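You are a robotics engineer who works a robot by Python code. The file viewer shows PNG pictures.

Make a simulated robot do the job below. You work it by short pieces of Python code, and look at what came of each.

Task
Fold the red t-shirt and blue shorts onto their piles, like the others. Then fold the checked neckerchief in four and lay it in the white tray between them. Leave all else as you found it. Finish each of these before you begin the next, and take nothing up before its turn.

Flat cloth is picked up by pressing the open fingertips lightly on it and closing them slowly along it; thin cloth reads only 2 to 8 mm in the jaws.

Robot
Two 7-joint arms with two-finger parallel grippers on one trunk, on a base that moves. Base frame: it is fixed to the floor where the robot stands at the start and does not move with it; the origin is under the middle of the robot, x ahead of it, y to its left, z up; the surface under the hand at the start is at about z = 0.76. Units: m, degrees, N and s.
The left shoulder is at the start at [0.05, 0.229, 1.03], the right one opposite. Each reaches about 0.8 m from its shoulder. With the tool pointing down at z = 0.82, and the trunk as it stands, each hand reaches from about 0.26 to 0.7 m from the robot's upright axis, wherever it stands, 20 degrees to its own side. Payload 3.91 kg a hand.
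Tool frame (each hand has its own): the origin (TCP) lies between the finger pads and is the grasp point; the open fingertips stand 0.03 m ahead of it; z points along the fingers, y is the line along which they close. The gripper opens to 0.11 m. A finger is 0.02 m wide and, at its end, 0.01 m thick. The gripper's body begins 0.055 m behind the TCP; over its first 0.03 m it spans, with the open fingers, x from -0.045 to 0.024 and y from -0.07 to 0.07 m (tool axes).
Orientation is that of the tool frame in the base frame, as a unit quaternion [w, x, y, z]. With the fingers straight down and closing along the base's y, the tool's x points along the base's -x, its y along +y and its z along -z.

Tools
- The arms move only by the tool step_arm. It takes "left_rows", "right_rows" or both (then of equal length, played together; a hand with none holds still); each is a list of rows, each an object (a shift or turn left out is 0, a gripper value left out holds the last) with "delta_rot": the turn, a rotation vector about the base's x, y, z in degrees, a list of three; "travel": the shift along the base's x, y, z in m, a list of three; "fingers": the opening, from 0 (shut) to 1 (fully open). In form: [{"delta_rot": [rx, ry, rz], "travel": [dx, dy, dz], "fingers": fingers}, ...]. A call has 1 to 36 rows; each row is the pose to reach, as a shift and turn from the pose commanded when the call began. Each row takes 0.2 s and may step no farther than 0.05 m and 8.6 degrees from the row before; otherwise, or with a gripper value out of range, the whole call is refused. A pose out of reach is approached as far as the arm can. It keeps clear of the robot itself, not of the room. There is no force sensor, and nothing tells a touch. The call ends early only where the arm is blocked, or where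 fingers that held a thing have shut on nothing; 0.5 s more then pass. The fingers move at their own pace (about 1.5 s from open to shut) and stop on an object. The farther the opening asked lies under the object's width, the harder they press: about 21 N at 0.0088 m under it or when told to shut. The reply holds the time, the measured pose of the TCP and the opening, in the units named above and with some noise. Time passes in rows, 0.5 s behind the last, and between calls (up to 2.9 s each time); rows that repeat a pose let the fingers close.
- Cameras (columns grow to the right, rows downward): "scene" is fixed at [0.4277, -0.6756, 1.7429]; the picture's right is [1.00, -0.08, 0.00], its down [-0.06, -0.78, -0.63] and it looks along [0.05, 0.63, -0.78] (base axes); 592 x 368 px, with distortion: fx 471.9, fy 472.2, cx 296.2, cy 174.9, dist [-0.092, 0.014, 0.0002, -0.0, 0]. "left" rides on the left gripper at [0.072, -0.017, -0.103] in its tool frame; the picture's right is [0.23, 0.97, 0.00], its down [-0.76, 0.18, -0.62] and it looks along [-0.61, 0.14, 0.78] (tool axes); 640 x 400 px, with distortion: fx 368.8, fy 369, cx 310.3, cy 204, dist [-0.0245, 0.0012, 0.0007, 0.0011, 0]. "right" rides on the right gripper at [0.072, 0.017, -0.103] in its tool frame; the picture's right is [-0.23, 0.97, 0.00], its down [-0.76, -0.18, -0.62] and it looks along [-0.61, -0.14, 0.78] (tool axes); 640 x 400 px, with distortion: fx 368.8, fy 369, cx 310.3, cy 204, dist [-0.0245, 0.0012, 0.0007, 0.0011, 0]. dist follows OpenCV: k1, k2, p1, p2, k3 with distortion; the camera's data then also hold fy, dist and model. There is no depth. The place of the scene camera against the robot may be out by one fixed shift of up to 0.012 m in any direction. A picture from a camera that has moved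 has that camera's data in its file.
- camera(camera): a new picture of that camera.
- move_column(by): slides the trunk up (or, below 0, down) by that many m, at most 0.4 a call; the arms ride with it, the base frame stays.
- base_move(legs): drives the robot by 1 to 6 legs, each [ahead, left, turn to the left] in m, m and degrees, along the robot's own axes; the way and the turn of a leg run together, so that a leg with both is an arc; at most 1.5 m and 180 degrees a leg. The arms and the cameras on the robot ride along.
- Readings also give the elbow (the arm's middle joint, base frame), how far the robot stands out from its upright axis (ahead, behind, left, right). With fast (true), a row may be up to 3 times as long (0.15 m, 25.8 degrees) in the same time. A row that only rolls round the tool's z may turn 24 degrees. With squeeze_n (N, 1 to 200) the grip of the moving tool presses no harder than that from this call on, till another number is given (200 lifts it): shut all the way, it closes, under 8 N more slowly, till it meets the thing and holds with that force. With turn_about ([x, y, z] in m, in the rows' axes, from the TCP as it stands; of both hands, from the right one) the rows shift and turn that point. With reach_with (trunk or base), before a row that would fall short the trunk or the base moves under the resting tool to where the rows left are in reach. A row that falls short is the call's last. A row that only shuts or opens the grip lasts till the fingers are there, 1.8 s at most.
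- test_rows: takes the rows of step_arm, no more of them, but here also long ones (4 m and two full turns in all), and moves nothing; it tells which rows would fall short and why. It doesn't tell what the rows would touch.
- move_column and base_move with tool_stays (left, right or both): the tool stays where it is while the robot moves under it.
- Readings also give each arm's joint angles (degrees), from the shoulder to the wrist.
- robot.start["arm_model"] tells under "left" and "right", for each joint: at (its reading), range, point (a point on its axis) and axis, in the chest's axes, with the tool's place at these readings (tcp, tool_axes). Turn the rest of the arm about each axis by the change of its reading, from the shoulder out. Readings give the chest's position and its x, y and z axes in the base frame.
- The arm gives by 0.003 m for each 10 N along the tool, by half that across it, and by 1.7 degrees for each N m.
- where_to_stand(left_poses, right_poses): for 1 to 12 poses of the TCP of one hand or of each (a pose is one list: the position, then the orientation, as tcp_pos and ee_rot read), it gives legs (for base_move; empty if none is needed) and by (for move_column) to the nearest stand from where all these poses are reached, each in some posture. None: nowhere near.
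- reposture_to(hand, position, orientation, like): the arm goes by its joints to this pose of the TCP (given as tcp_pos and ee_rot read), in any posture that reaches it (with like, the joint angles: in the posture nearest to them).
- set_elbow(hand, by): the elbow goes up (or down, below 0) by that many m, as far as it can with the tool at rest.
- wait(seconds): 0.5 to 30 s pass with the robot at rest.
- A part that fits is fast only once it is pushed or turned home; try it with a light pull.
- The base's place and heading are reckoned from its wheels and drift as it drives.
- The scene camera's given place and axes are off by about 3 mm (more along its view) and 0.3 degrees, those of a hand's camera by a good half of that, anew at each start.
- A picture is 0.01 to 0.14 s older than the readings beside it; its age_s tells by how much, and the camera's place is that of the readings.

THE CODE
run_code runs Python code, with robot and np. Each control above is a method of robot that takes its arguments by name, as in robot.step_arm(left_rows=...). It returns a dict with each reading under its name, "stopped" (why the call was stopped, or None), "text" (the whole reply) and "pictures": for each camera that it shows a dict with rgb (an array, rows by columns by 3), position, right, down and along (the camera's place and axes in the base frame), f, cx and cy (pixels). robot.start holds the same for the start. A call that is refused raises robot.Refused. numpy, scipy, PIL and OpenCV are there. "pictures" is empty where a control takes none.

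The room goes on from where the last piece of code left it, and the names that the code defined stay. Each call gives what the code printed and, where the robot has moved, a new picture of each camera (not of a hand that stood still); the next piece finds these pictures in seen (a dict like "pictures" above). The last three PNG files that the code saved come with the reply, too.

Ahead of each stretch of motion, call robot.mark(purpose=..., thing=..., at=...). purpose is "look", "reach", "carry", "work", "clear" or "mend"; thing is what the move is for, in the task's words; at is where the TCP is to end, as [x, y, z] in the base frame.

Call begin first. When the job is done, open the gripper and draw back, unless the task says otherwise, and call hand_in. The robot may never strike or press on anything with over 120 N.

Request:
begin()

```text
The code runs in /workdir/runs/start0.
t: 0.0
left_tcp_pos: [0.4753, 0.2446, 0.9198]
left_ee_rot: [0.004, 0.001, 1.0, -0.001]
left_opening: 0.1099
left_joint angles: [98.7, 49.9, -87.3, 97.7, -83.4, 98.1, -131.7]
left_elbow: [0.262, 0.453, 1.0631]
right_tcp_pos: [0.4697, -0.1102, 0.9132]
right_ee_rot: [-0.002, 0.004, 1.0, 0.0]
right_opening: 0.1099
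right_joint angles: [95.6, 30.6, -84.3, 94.6, -84.3, 98.2, -114.9]
right_elbow: [0.325, -0.37, 1.0589]
trunk travel left (down, up): [-0.25, 0.253]
robot x, y, heading: [-0.0018, -0.0004, -0.1]
stands out: [0.52, 0.3, 0.52, 0.43]
chest position: [-0.0001, -0.0, 1.03]
chest axes: [[1.0, 0.0, 0.0], [0.0, 1.0, 0.0], [0.0, 0.0, 1.0]]
at 0 s; pictures: scene, right, left
```

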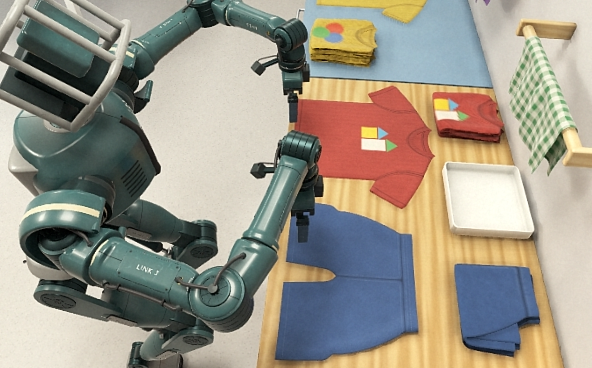

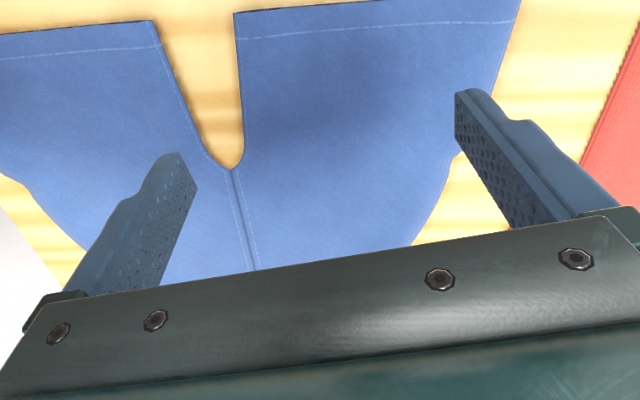

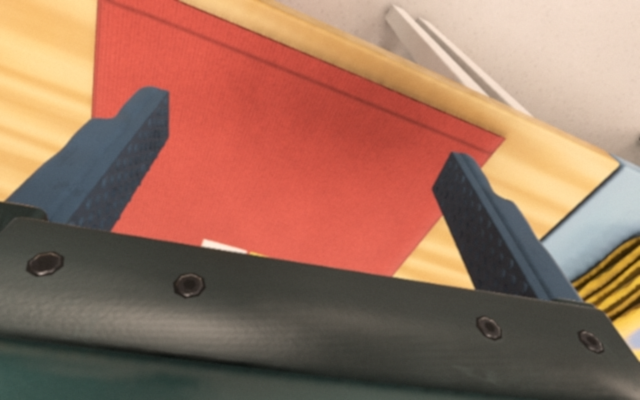

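```python
import cv2
from PIL import Image
print(robot.start.keys())
print(robot.start['arm_model'])
P=robot.start['pictures']
for k,v in P.items():
    print(k,{a:b for a,b in v.items() if a!='rgb'})
sc=P['scene']['rgb']
Image.fromarray(sc).resize((592*3,368*3),Image.LANCZOS).save('s0.png')
Image.fromarray(sc[0:200,280:592]).resize((312*5,200*5),Image.LANCZOS).save('s1.png')
Image.fromarray(sc[180:368,260:592]).resize((332*5,188*5),Image.LANCZOS).save('s2.png')
```

```text
dict_keys(['stopped', 'text', 't', 'left_tcp_pos', 'left_ee_rot', 'left_opening', 'left_joint angles', 'left_elbow', 'right_tcp_pos', 'right_ee_rot', 'right_opening', 'right_joint angles', 'right_elbow', 'trunk travel left (down, up)', 'robot x, y, heading', 'stands out', 'chest position', 'chest axes', 'pictures', 'arm_model'])
{'left': {'at': [98.66, 49.95, -87.28, 97.71, -83.38, 98.13, -131.74], 'range': [[-66.0, 170.0], [-23.0, 147.0], [-147.0, 147.0], [2.0, 144.0], [-164.0, 164.0], [-115.0, 115.0], [-172.0, 172.0]], 'point': [[0.05, 0.1646, 0.0], [0.05, 0.229, 0.0], [0.1092, 0.3002, 0.009], [0.2622, 0.4534, 0.0333], [0.3398, 0.3959, 0.0498], [0.4738, 0.245, 0.0799], [0.4742, 0.2449, 0.0249]], 'axis': [[0.0, -1.0, 0.0], [-0.1506, 0.0, 0.9886], [-0.6361, -0.7655, -0.0969], [0.1863, -0.0305, -0.982], [-0.6567, 0.7396, -0.1475], [0.7474, 0.6643, 0.0037], [-0.0069, 0.0022, 1.0]], 'slides': [False, False, False, False, False, False, False], 'tcp': [0.4751, 0.2446, -0.1101], 'tool_axes': [[-1.0, 0.0019, -0.0069], [0.002, 1.0, -0.0022], [0.0069, -0.0022, -1.0]]}, 'right': {'at': [95.58, 30.61, -84.26, 94.61, -84.26, 98.23, -114.89], 'range': [[-66.0, 170.0], [-23.0, 147.0], [-147.0, 147.0], [2.0, 144.0], [-164.0, 164.0], [-115.0, 115.0], [-172.0, 172.0]], 'point': [[0.05, -0.1646, 0.0], [0.05, -0.229, 0.0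], [0.1297, -0.2764, 0.0078], [0.3254, -0.3697, 0.0289], [0.384, -0.2927, 0.0444], [0.4705, -0.1102, 0.0733], [0.4703, -0.1102, 0.0183]], 'axis': [[0.0, -1.0, 0.0], [0.0972, 0.0, -0.9953], [0.8565, -0.5093, 0.0837], [-0.1474, -0.086, 0.9853], [0.4242, 0.8944, 0.1416], [-0.9038, 0.428, 0.0037], [-0.004, 0.0001, -1.0]], 'slides': [False, False, False, False, False, False, False], 'tcp': [0.4698, -0.1102, -0.1167], 'tool_axes': [[-1.0, 0.0078, 0.004], [0.0078, 1.0, 0.0], [-0.004, 0.0001, -1.0]]}}
scene {'position': array([ 0.4277, -0.6756,  1.7429]), 'right': array([ 0.9971, -0.0766,  0.    ]), 'down': array([-0.0595, -0.775 , -0.6292]), 'along': array([ 0.0482,  0.6273, -0.7773]), 'f': 471.9, 'cx': 296.2, 'cy': 174.9, 'fy': 472.2, 'dist': array([-0.092 ,  0.014 ,  0.0002, -0.    ,  0.    ]), 'model': 'radial', 'age_s': 0.059}
right {'position': array([ 0.3982, -0.0927,  1.0166]), 'right': array([ 2.349e-01,  9.720e-01, -4.000e-04]), 'down': array([ 0.7631, -0.1842,  0.6194]), 'along': array([ 0.602 , -0.1459, -0.785 ]), 'f': 368.8, 'cx': 310.3, 'cy': 204.0, 'fy': 369.0, 'dist': array([-0.0245,  0.0012,  0.0007,  0.0011,  0.    ]), 'model': 'radial', 'age_s': 0.022}
left {'position': array([0.4018, 0.2287, 1.0227]), 'right': array([-0.2251,  0.9743, -0.003 ]), 'down': array([0.7582, 0.1771, 0.6275]), 'along': array([ 0.612 ,  0.139 , -0.7786]), 'f': 368.8, 'cx': 310.3, 'cy': 204.0, 'fy': 369.0, 'dist': array([-0.0245,  0.0012,  0.0007,  0.0011,  0.    ]), 'model': 'radial', 'age_s': 0.021}
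at 0 s; pictures: s0.png, s1.png, s2.png
```

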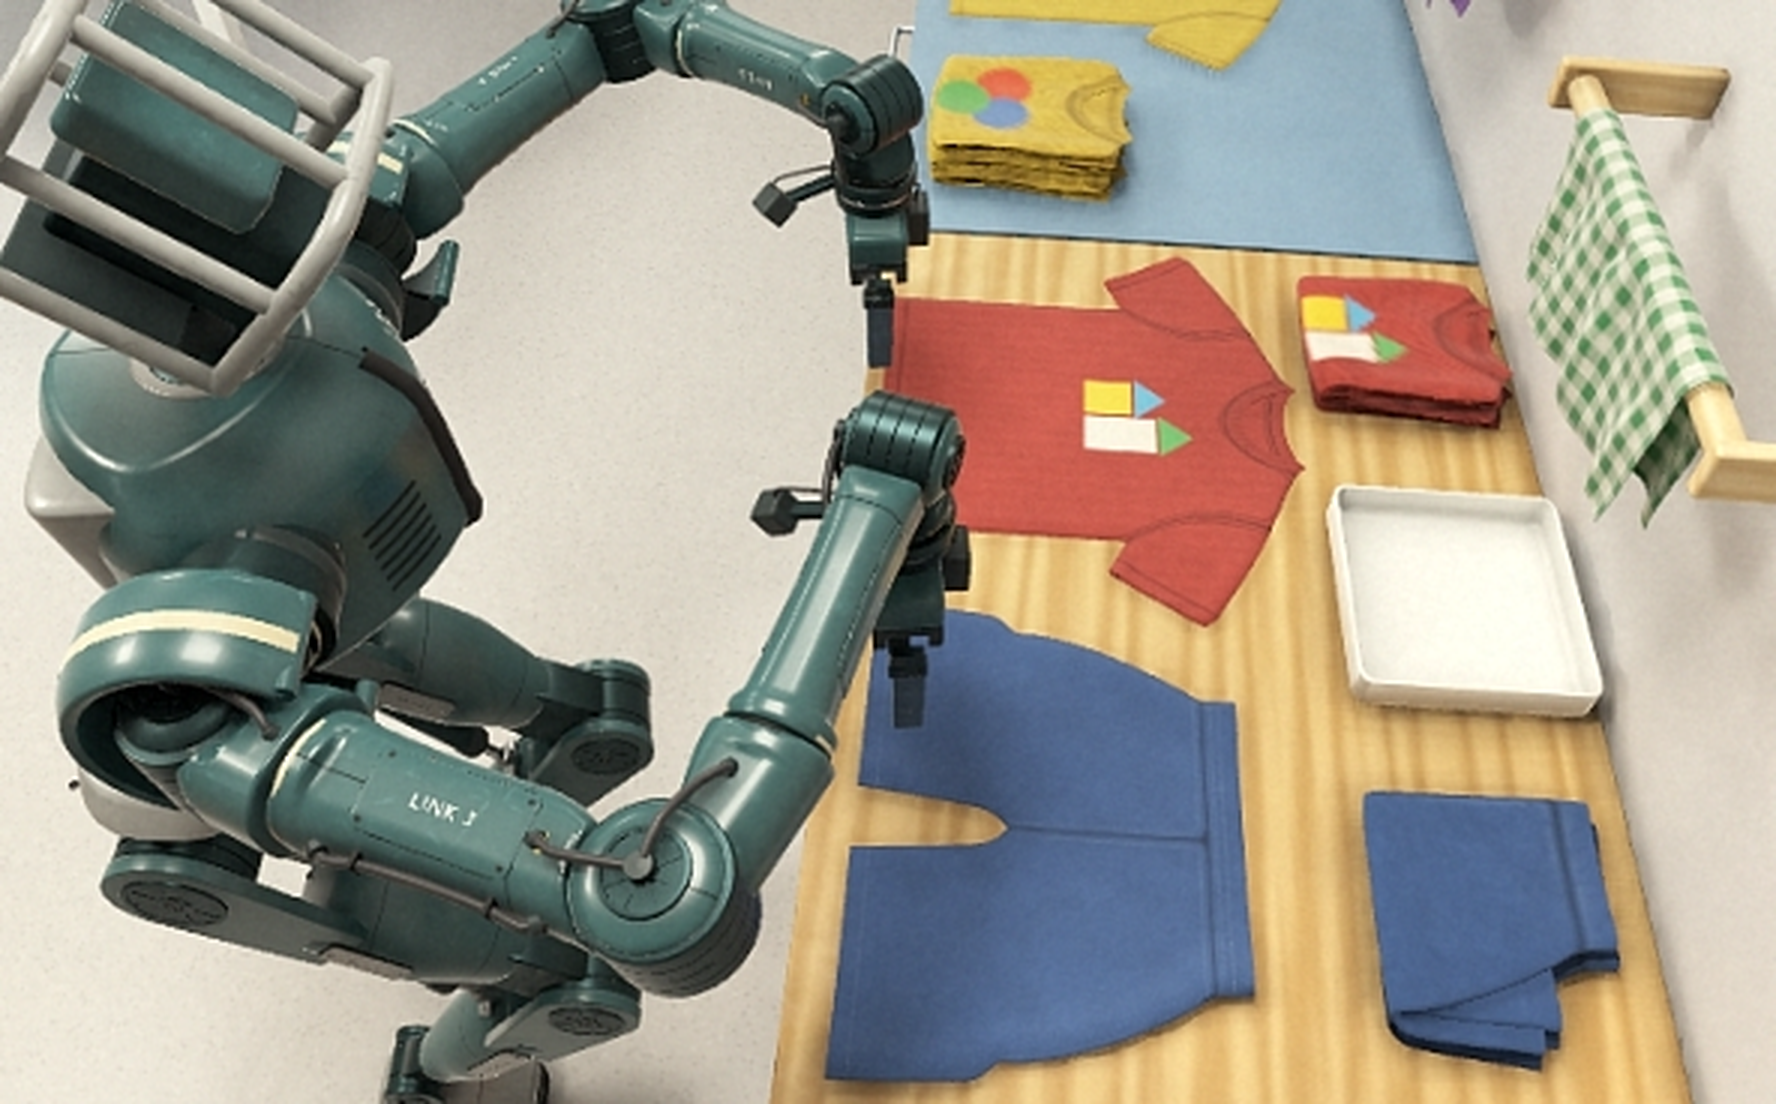

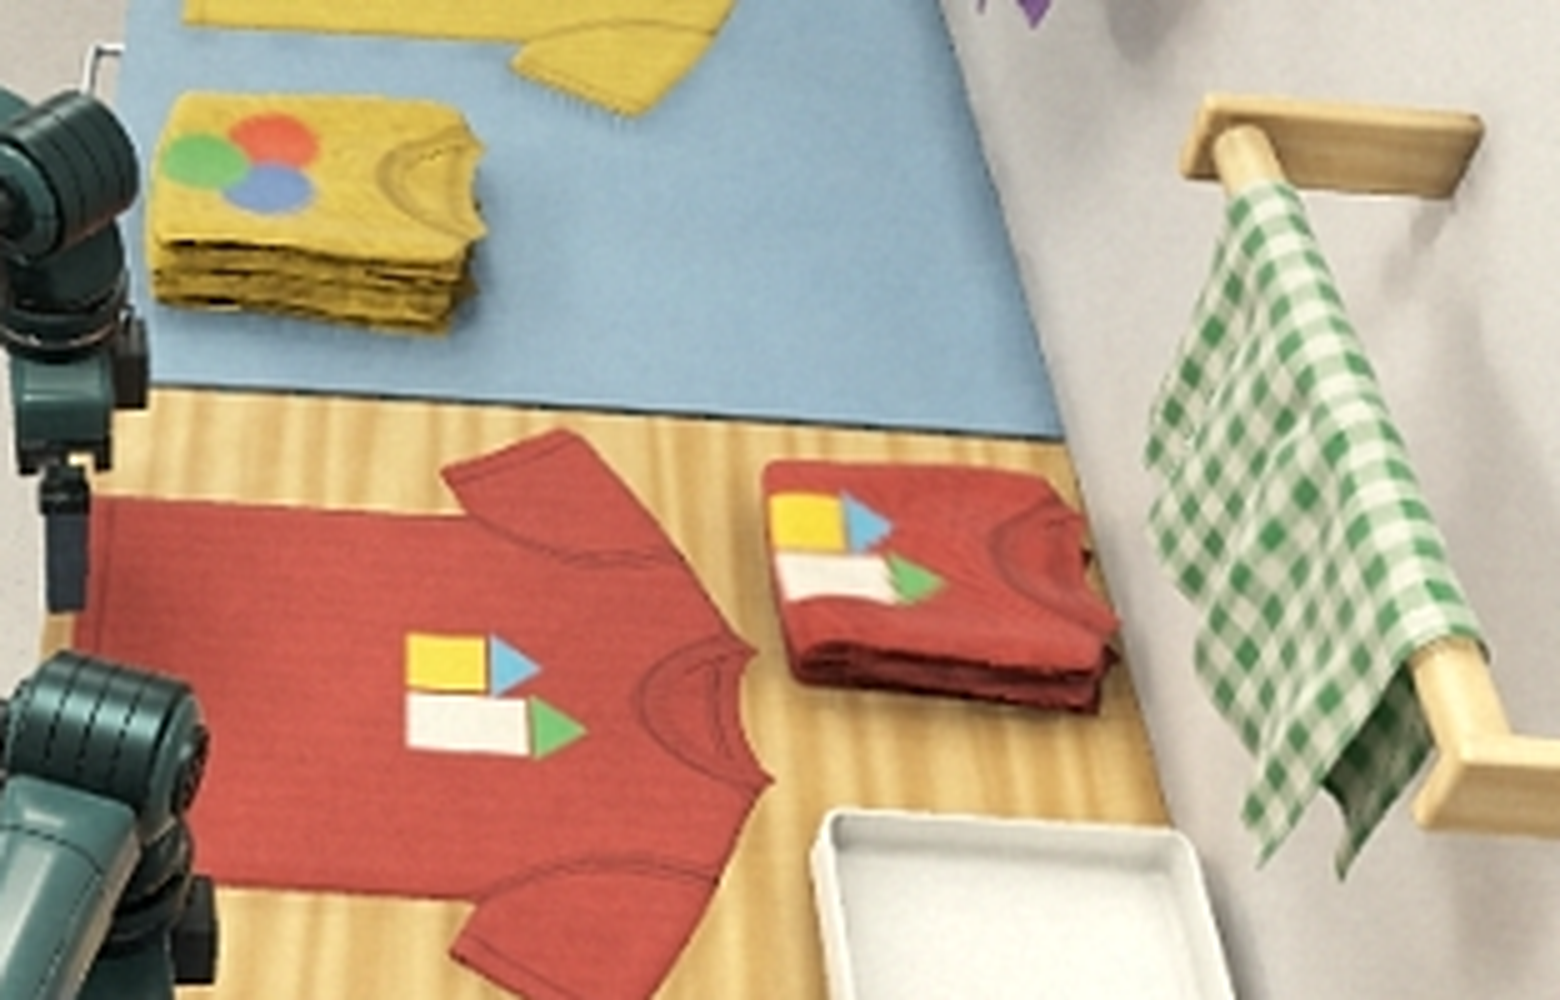

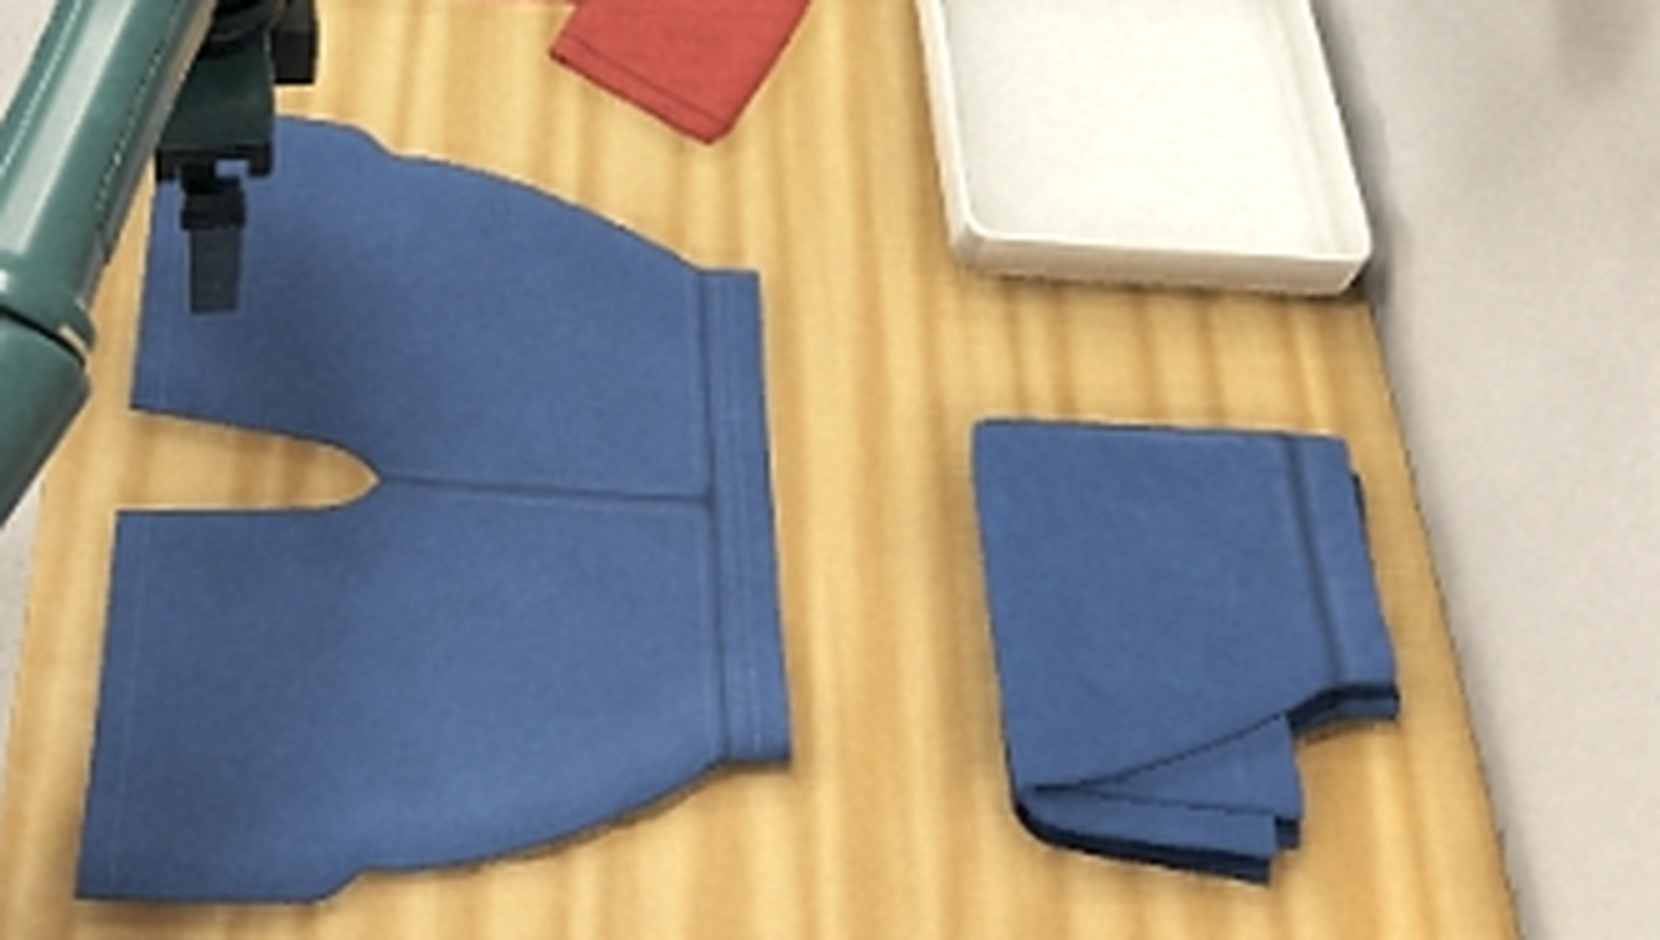

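```python
import numpy as np, cv2
from PIL import Image, ImageDraw
from scipy.spatial.transform import Rotation as Rot
def Kd(c):
    K=np.array([[c['f'],0,c['cx']],[0,c.get('fy',c['f']),c['cy']],[0,0,1.]])
    return K,np.array(c['dist'],float)
def Rc(c): return np.array([c['right'],c['down'],c['along']],float)
def proj(c,pts):
    pts=np.asarray(pts,float).reshape(-1,3)
    q=(pts-np.array(c['position']))@Rc(c).T
    K,d=Kd(c)
    x=q[:,0]/q[:,2];y=q[:,1]/q[:,2];r2=x*x+y*y
    rad=1+d[0]*r2+d[1]*r2**2+d[4]*r2**3
    xd=x*rad+2*d[2]*x*y+d[3]*(r2+2*x*x); yd=y*rad+d[2]*(r2+2*y*y)+2*d[3]*x*y
    uv=np.stack([K[0,0]*xd+K[0,2],K[1,1]*yd+K[1,2]],1)
    uv[(q[:,2]<=0.01)|(r2>2.5)]=-1e4
    return uv
def ray(c,u,v):
    K,d=Kd(c)
    p=cv2.undistortPoints(np.array([[[u,v]]],float),K,d)[0,0]
    r=Rc(c).T@np.array([p[0],p[1],1.]); return r/np.linalg.norm(r)
def onz(c,u,v,z=0.76):
    r=ray(c,u,v);o=np.array(c['position']);return o+r*(z-o[2])/r[2]
def tri(obs):
    A=np.zeros((3,3));b=np.zeros(3)
    for c,u,v in obs:
        r=ray(c,u,v);M=np.eye(3)-np.outer(r,r);A+=M;b+=M@np.array(c['position'])
    p=np.linalg.solve(A,b)
    return p,[float(np.linalg.norm(np.cross(p-np.array(c['position']),ray(c,u,v)))) for c,u,v in obs]
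def ortho(c,xr,yr,z=0.76,res=0.001,name=None,grid=0.05,img=None):
    # picture: up = +x, left = +y
    xs=np.arange(xr[1],xr[0],-res); ys=np.arange(yr[1],yr[0],-res)
    X,Y=np.meshgrid(xs,ys,indexing='ij')
    uv=proj(c,np.stack([X.ravel(),Y.ravel(),np.full(X.size,z)],1)).astype(np.float32)
    im=cv2.remap(c['rgb'] if img is None else img,uv[:,0].reshape(X.shape),uv[:,1].reshape(X.shape),cv2.INTER_CUBIC)
    if name:
        I=Image.fromarray(im);D=ImageDraw.Draw(I,'RGBA')
        if grid:
          for x in np.arange(np.ceil(xr[0]/grid)*grid,xr[1],grid):
            r=(xr[1]-x)/res;D.line([(0,r),(I.width,r)],fill=(0,0,0,70));D.text((2,r),'%.2f'%x,fill=(0,0,0,255))
          for y in np.arange(np.ceil(yr[0]/grid)*grid,yr[1],grid):
            q=(yr[1]-y)/res;D.line([(q,0),(q,I.height)],fill=(0,0,0,70));D.text((q+2,2),'%.2f'%y,fill=(0,0,0,255))
        I.save(name)
    return im
def scene_avg(n=6):
    cs=[robot.camera(camera='scene')['pictures']['scene'] for i in range(n)]
    c=dict(cs[-1]);c['rgb']=np.mean([k['rgb'].astype(float) for k in cs],0).round().astype(np.uint8);return c
S0=scene_avg(8)
r=robot.camera(camera='scene');print(r['text'])
ortho(S0,(0.35,1.15),(-0.5,0.75),name='o0.png',res=0.0008)
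ortho(P['left'],(0.35,0.8),(-0.1,0.6),name='o1.png',res=0.0007)
ortho(P['right'],(0.35,0.8),(-0.5,0.2),name='o2.png',res=0.0007)
```

```text
taken
at 0 s; pictures: o0.png, o1.png, o2.png
```

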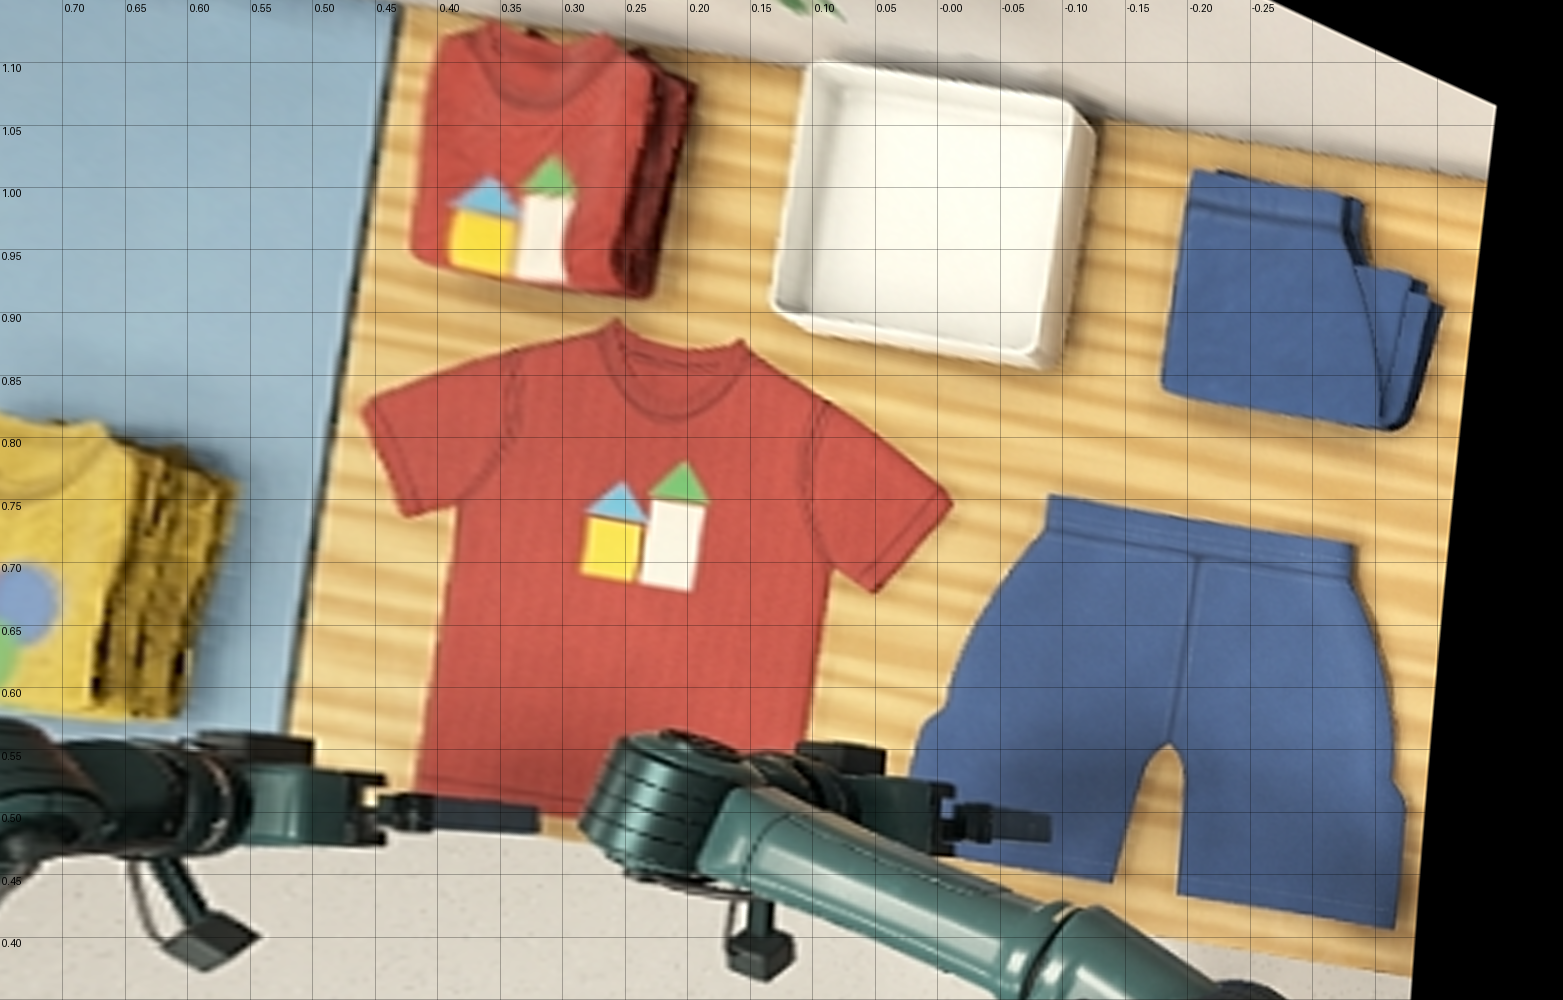

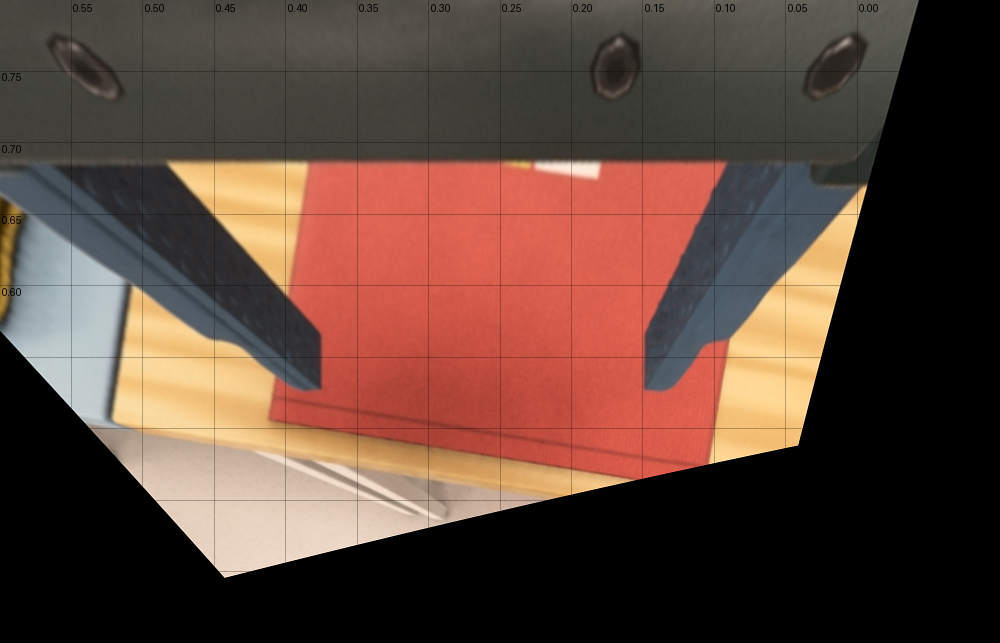

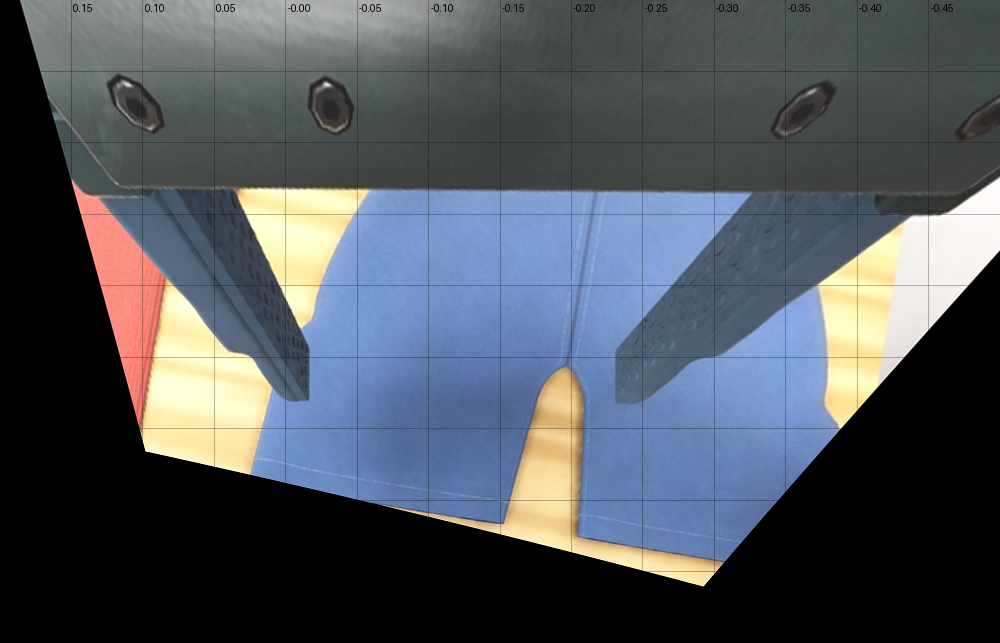

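```python
sc=S0['rgb']
def crop(im,x0,x1,y0,y1,s,name,ticks=10):
    I=Image.fromarray(im[y0:y1,x0:x1]).resize(((x1-x0)*s,(y1-y0)*s),Image.BICUBIC);D=ImageDraw.Draw(I)
    for x in range((x0//ticks+1)*ticks,x1,ticks):
        D.line([((x-x0+.5)*s,0),((x-x0+.5)*s,6)],fill=(255,0,255));D.text(((x-x0+.5)*s+2,6),str(x),fill=(255,0,255))
    for y in range((y0//ticks+1)*ticks,y1,ticks):
        D.line([(0,(y-y0+.5)*s),(6,(y-y0+.5)*s)],fill=(255,0,255));D.text((8,(y-y0+.5)*s-4),str(y),fill=(255,0,255))
    I.save(name)
crop(sc,0,300,150,368,5,'c0.png')
crop(sc,420,520,80,155,14,'c1.png')
crop(sc,440,555,250,368,10,'c2.png')
L=P['left'];R=P['right']
print('leg foot',onz(L,392,8,0),onz(L,386,15,0))
```

```text
leg foot [0.54434405 0.46833508 0.        ] [0.56307092 0.45928941 0.        ]
at 0 s; pictures: c0.png, c1.png, c2.png
```

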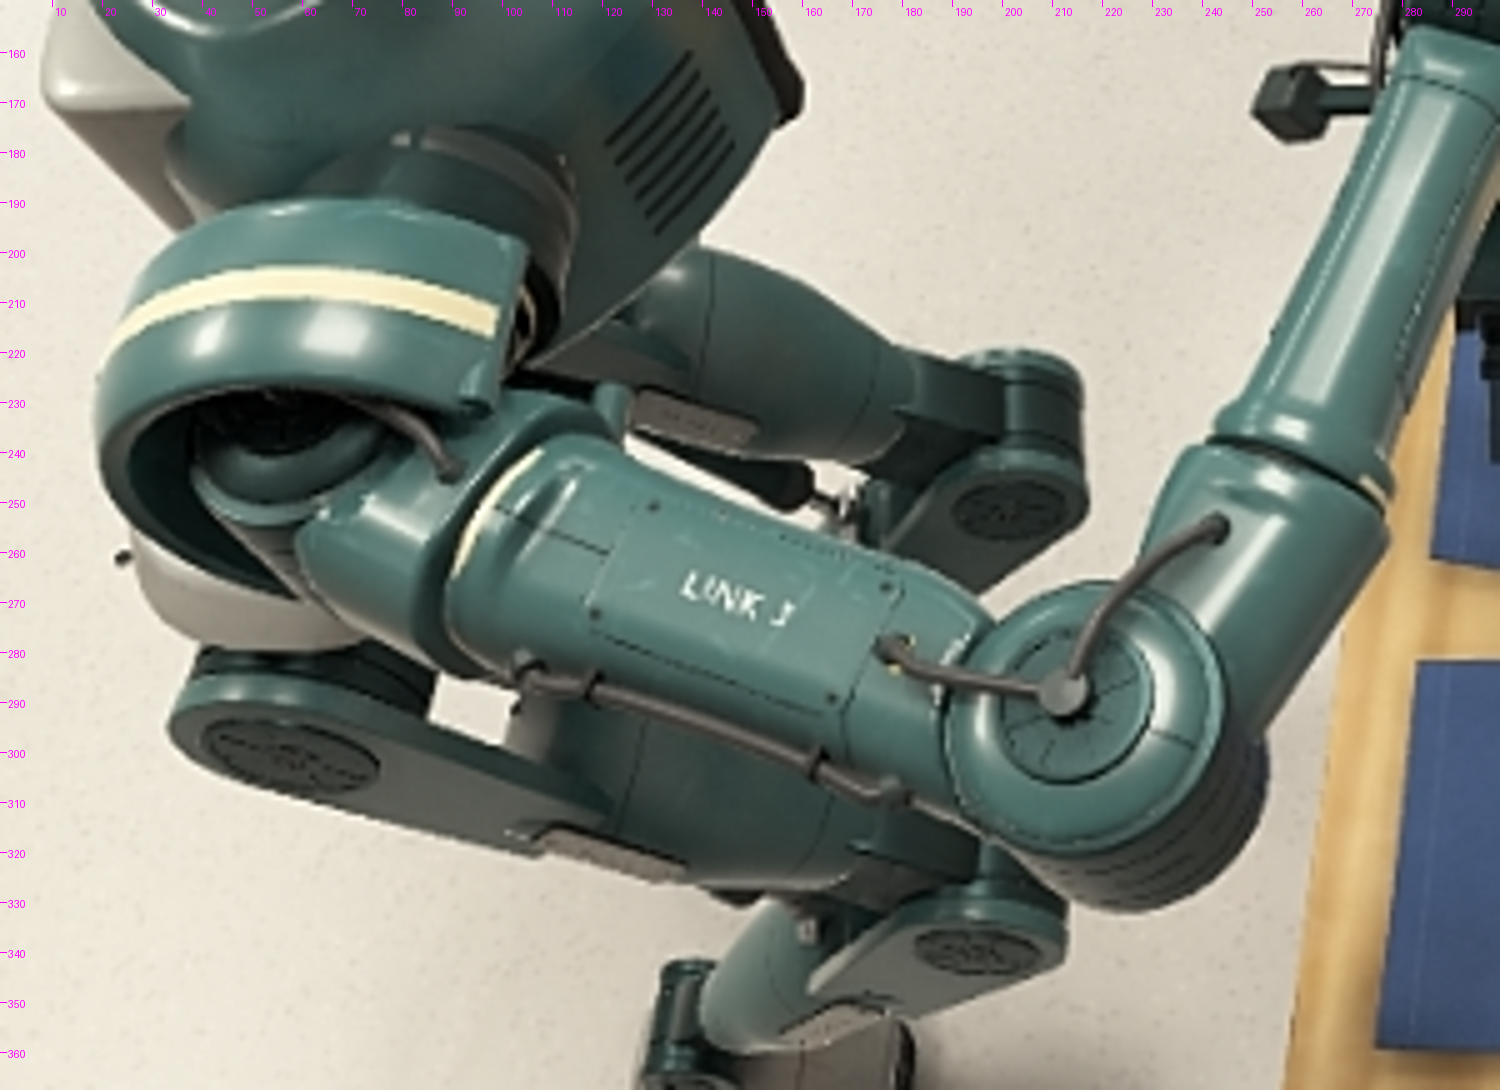

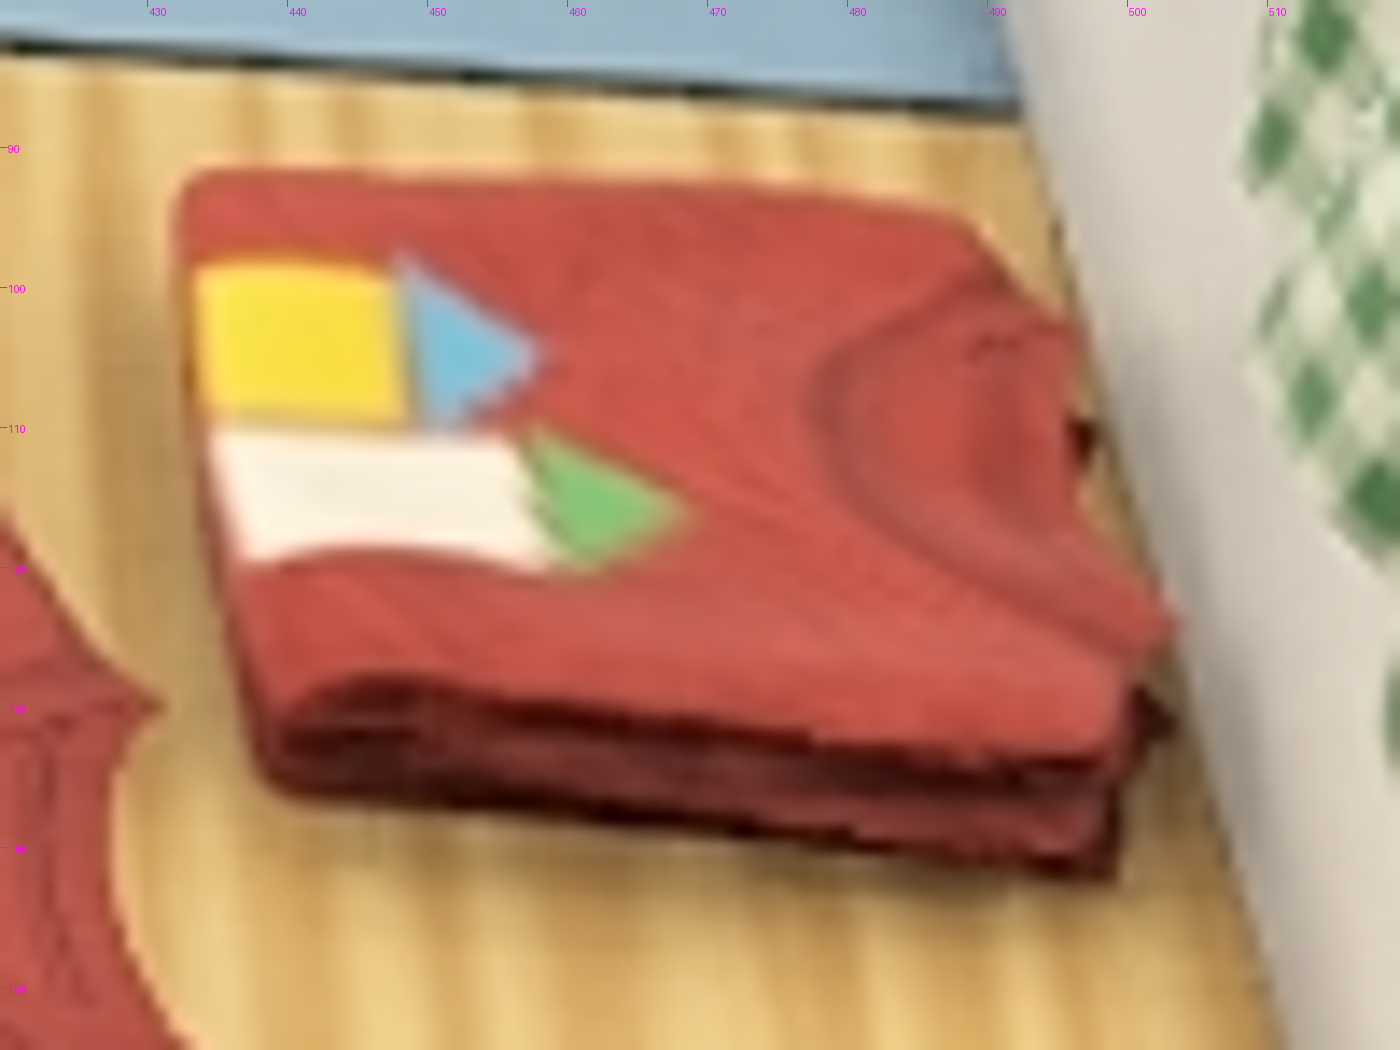

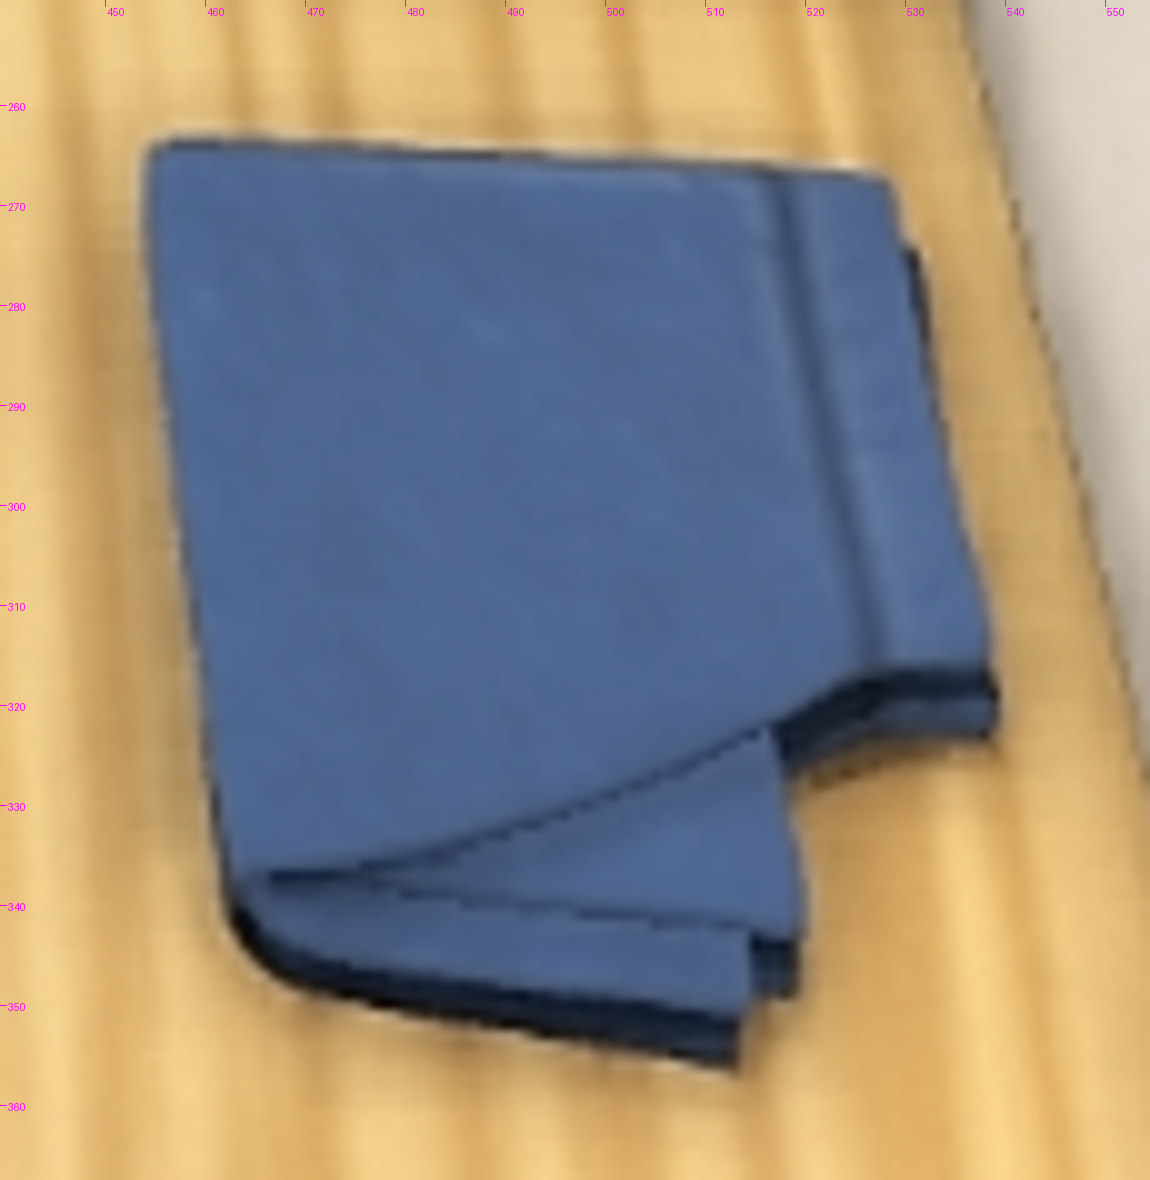

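```python
crop(sc,270,450,70,220,8,'c0.png')
crop(sc,490,592,0,190,6,'c1.png')
# table edges
for nm,pts in dict(front=[(257.3,366),(262,325),(267.5,280),(290,123)],left=[(312,78),(400,82.5),(490,87.7)],wall=[(493,89),(510,161),(536.5,250),(553,315),(563,366)]).items():
    q=np.array([onz(S0,*p) for p in pts]);d=q[-1]-q[0];print(nm,q[:,:2].round(3).tolist(),np.degrees(np.arctan2(d[1],d[0])))
def ony(c,u,v,y):
    r=ray(c,u,v);o=np.array(c['position']);return o+r*(y-o[1])/r[1]
for y in (0.0,0.03,0.06,0.09):print('Lknee inner',ony(S0,202,251,y).round(3),ony(S0,217.5,250,y).round(3))
for y in (-0.14,-0.17,-0.2,-0.23):print('Rknee outer',ony(S0,195,339.5,y).round(3),ony(S0,213.5,337,y).round(3),'hip',ony(S0,58,300,y).round(3))
for y in (-0.09,-0.06,0):print('chest',ony(S0,160,168,y).round(3))
```

```text
front [[0.371, -0.377], [0.384, -0.29], [0.4, -0.185], [0.485, 0.315]] 80.60035519104957
left [[0.57, 0.515], [0.851, 0.473], [1.139, 0.43]] -8.483274376588907
wall [[1.147, 0.423], [1.089, 0.122], [1.053, -0.161], [1.028, -0.326], [1.005, -0.437]] -99.35682273820838
Lknee inner [0.216 0.    0.594] [0.26  0.    0.594]
Lknee inner [0.207 0.03  0.543] [0.252 0.03  0.543]
Lknee inner [0.198 0.06  0.492] [0.245 0.06  0.492]
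Lknee inner [0.188 0.09  0.441] [0.237 0.09  0.441]
Rknee outer [ 0.152 -0.14   0.294] [ 0.212 -0.14   0.306] hip [-0.145 -0.14   0.627]
Rknee outer [ 0.168 -0.17   0.375] [ 0.224 -0.17   0.386] hip [-0.113 -0.17   0.69 ]
Rknee outer [ 0.183 -0.2    0.456] [ 0.236 -0.2    0.467] hip [-0.081 -0.2    0.752]
Rknee outer [ 0.199 -0.23   0.537] [ 0.248 -0.23   0.547] hip [-0.049 -0.23   0.815]
chest [ 0.214 -0.09   1.062]
chest [ 0.203 -0.06   1.028]
chest [0.181 0.    0.958]
at 0 s; pictures: c0.png, c1.png
```

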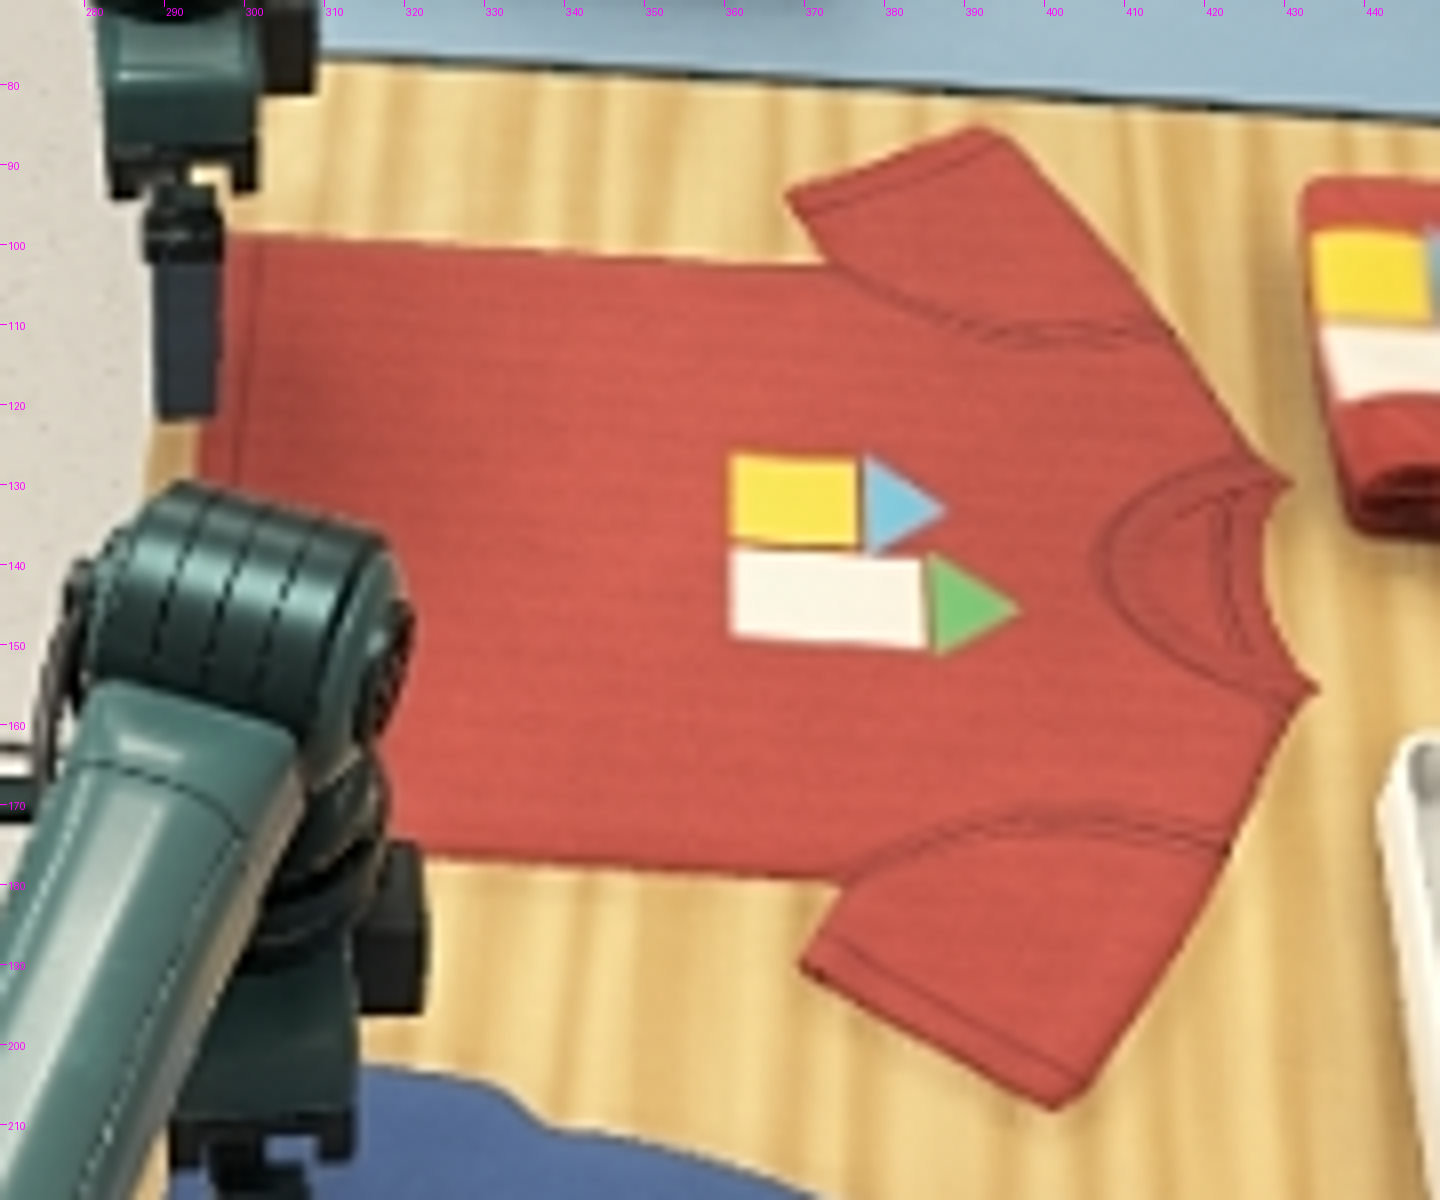

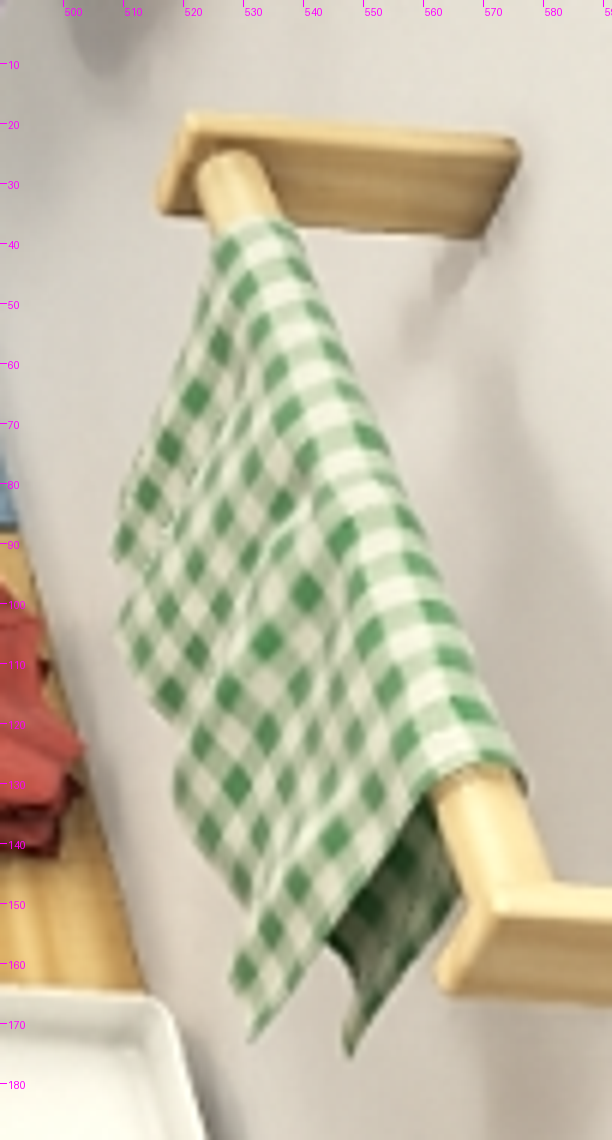

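```python
TH=np.radians(-9.2)
EA=np.array([np.cos(TH),np.sin(TH),0]);EB=np.array([-np.sin(TH),np.cos(TH),0]);EZ=np.array([0,0,1.])
RT=np.stack([EA,EB,EZ],1)
def W(p): return RT@np.asarray(p,float)     # table -> base
def T(p): return RT.T@np.asarray(p,float)   # base -> table
crop(L['rgb'],0,640,0,400,2,'c0.png',20);crop(R['rgb'],0,640,0,400,2,'c1.png',20)
pts=dict(neckL=(431.3,129.8),neckR=(434.6,155.8),shL=(416,111),shR=(423.3,176),cuffLu=(392.5,85),cuffLl=(367.3,93.6),cuffRu=(402,208.5),cuffRl=(369.3,190),pitL=(373.3,102.7),pitR=(374.7,179.6),printBR=(360.8,148.8),hemL=(298,98.5),
 pileNR=(439,136.3),pileFR=(499.3,142.2),crotch=(335.5,275.8),frontedge=(262,325),leftedge=(400,82.5),wall=(510,161))
for k,p in pts.items(): print(k,T(onz(S0,*p)).round(3))
for z in (0.79,0.80): print('piletop',z,[T(onz(S0,*p,z)).round(3)[:2].tolist() for p in [(432.5,92),(488,95),(496.5,103),(503.5,124),(498,133),(438,128)]])
def ona(c,u,v,a):
    r=T(ray(c,u,v));o=T(c['position']);return o+r*(a-o[0])/r[0]
def onb(c,u,v,b):
    r=T(ray(c,u,v));o=T(c['position']);return o+r*(b-o[1])/r[1]
print('bracket at wall',ona(S0,576,23,1.064).round(3),ona(S0,569.5,39,1.064).round(3))
b0=ona(S0,569.5,39,1.064)[1]
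print('bracket front',onb(S0,520,19,b0).round(3),onb(S0,515.5,35,b0).round(3),'rail',onb(S0,527.5,28.5,b0).round(3))
ar=onb(S0,527.5,28.5,b0)[0]
for p in [(532,39),(569,131),(577,148),(509,93),(531,173),(547.5,175)]:print(p,ona(S0,*p,ar).round(3))
```

```text
neckL [0.844 0.397 0.76 ]
neckR [0.843 0.295 0.76 ]
shL [0.805 0.473 0.76 ]
shR [0.805 0.219 0.76 ]
cuffLu [0.739 0.588 0.76 ]
cuffLl [0.658 0.539 0.76 ]
cuffRu [0.741 0.107 0.76 ]
cuffRl [0.659 0.16  0.76 ]
pitL [0.676 0.499 0.76 ]
pitR [0.673 0.196 0.76 ]
printBR [0.637 0.303 0.76 ]
hemL [0.444 0.497 0.76 ]
pileNR [0.864 0.372 0.76 ]
pileFR [1.039 0.365 0.76 ]
crotch [ 0.578 -0.095  0.76 ]
frontedge [ 0.425 -0.225  0.76 ]
leftedge [0.764 0.603 0.76 ]
wall [1.056 0.294 0.76 ]
piletop 0.79 [[0.855, 0.531], [1.027, 0.534], [1.047, 0.5], [1.05, 0.41], [1.026, 0.372], [0.854, 0.375]]
piletop 0.8 [[0.851, 0.519], [1.022, 0.522], [1.041, 0.488], [1.045, 0.4], [1.021, 0.361], [0.851, 0.365]]
bracket at wall [1.064 0.326 1.186] [1.064 0.32  1.148]
bracket front [0.937 0.32  1.188] [0.941 0.32  1.147] rail [0.962 0.32  1.166]
(532, 39) [0.962 0.281 1.166]
(569, 131) [0.962 0.006 1.166]
(577, 148) [ 0.962 -0.037  1.169]
(509, 93) [0.962 0.278 1.016]
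(531, 173) [0.962 0.04  1.008]
(547.5, 175) [ 0.962 -0.009  1.062]
at 0 s; pictures: c0.png, c1.png
```

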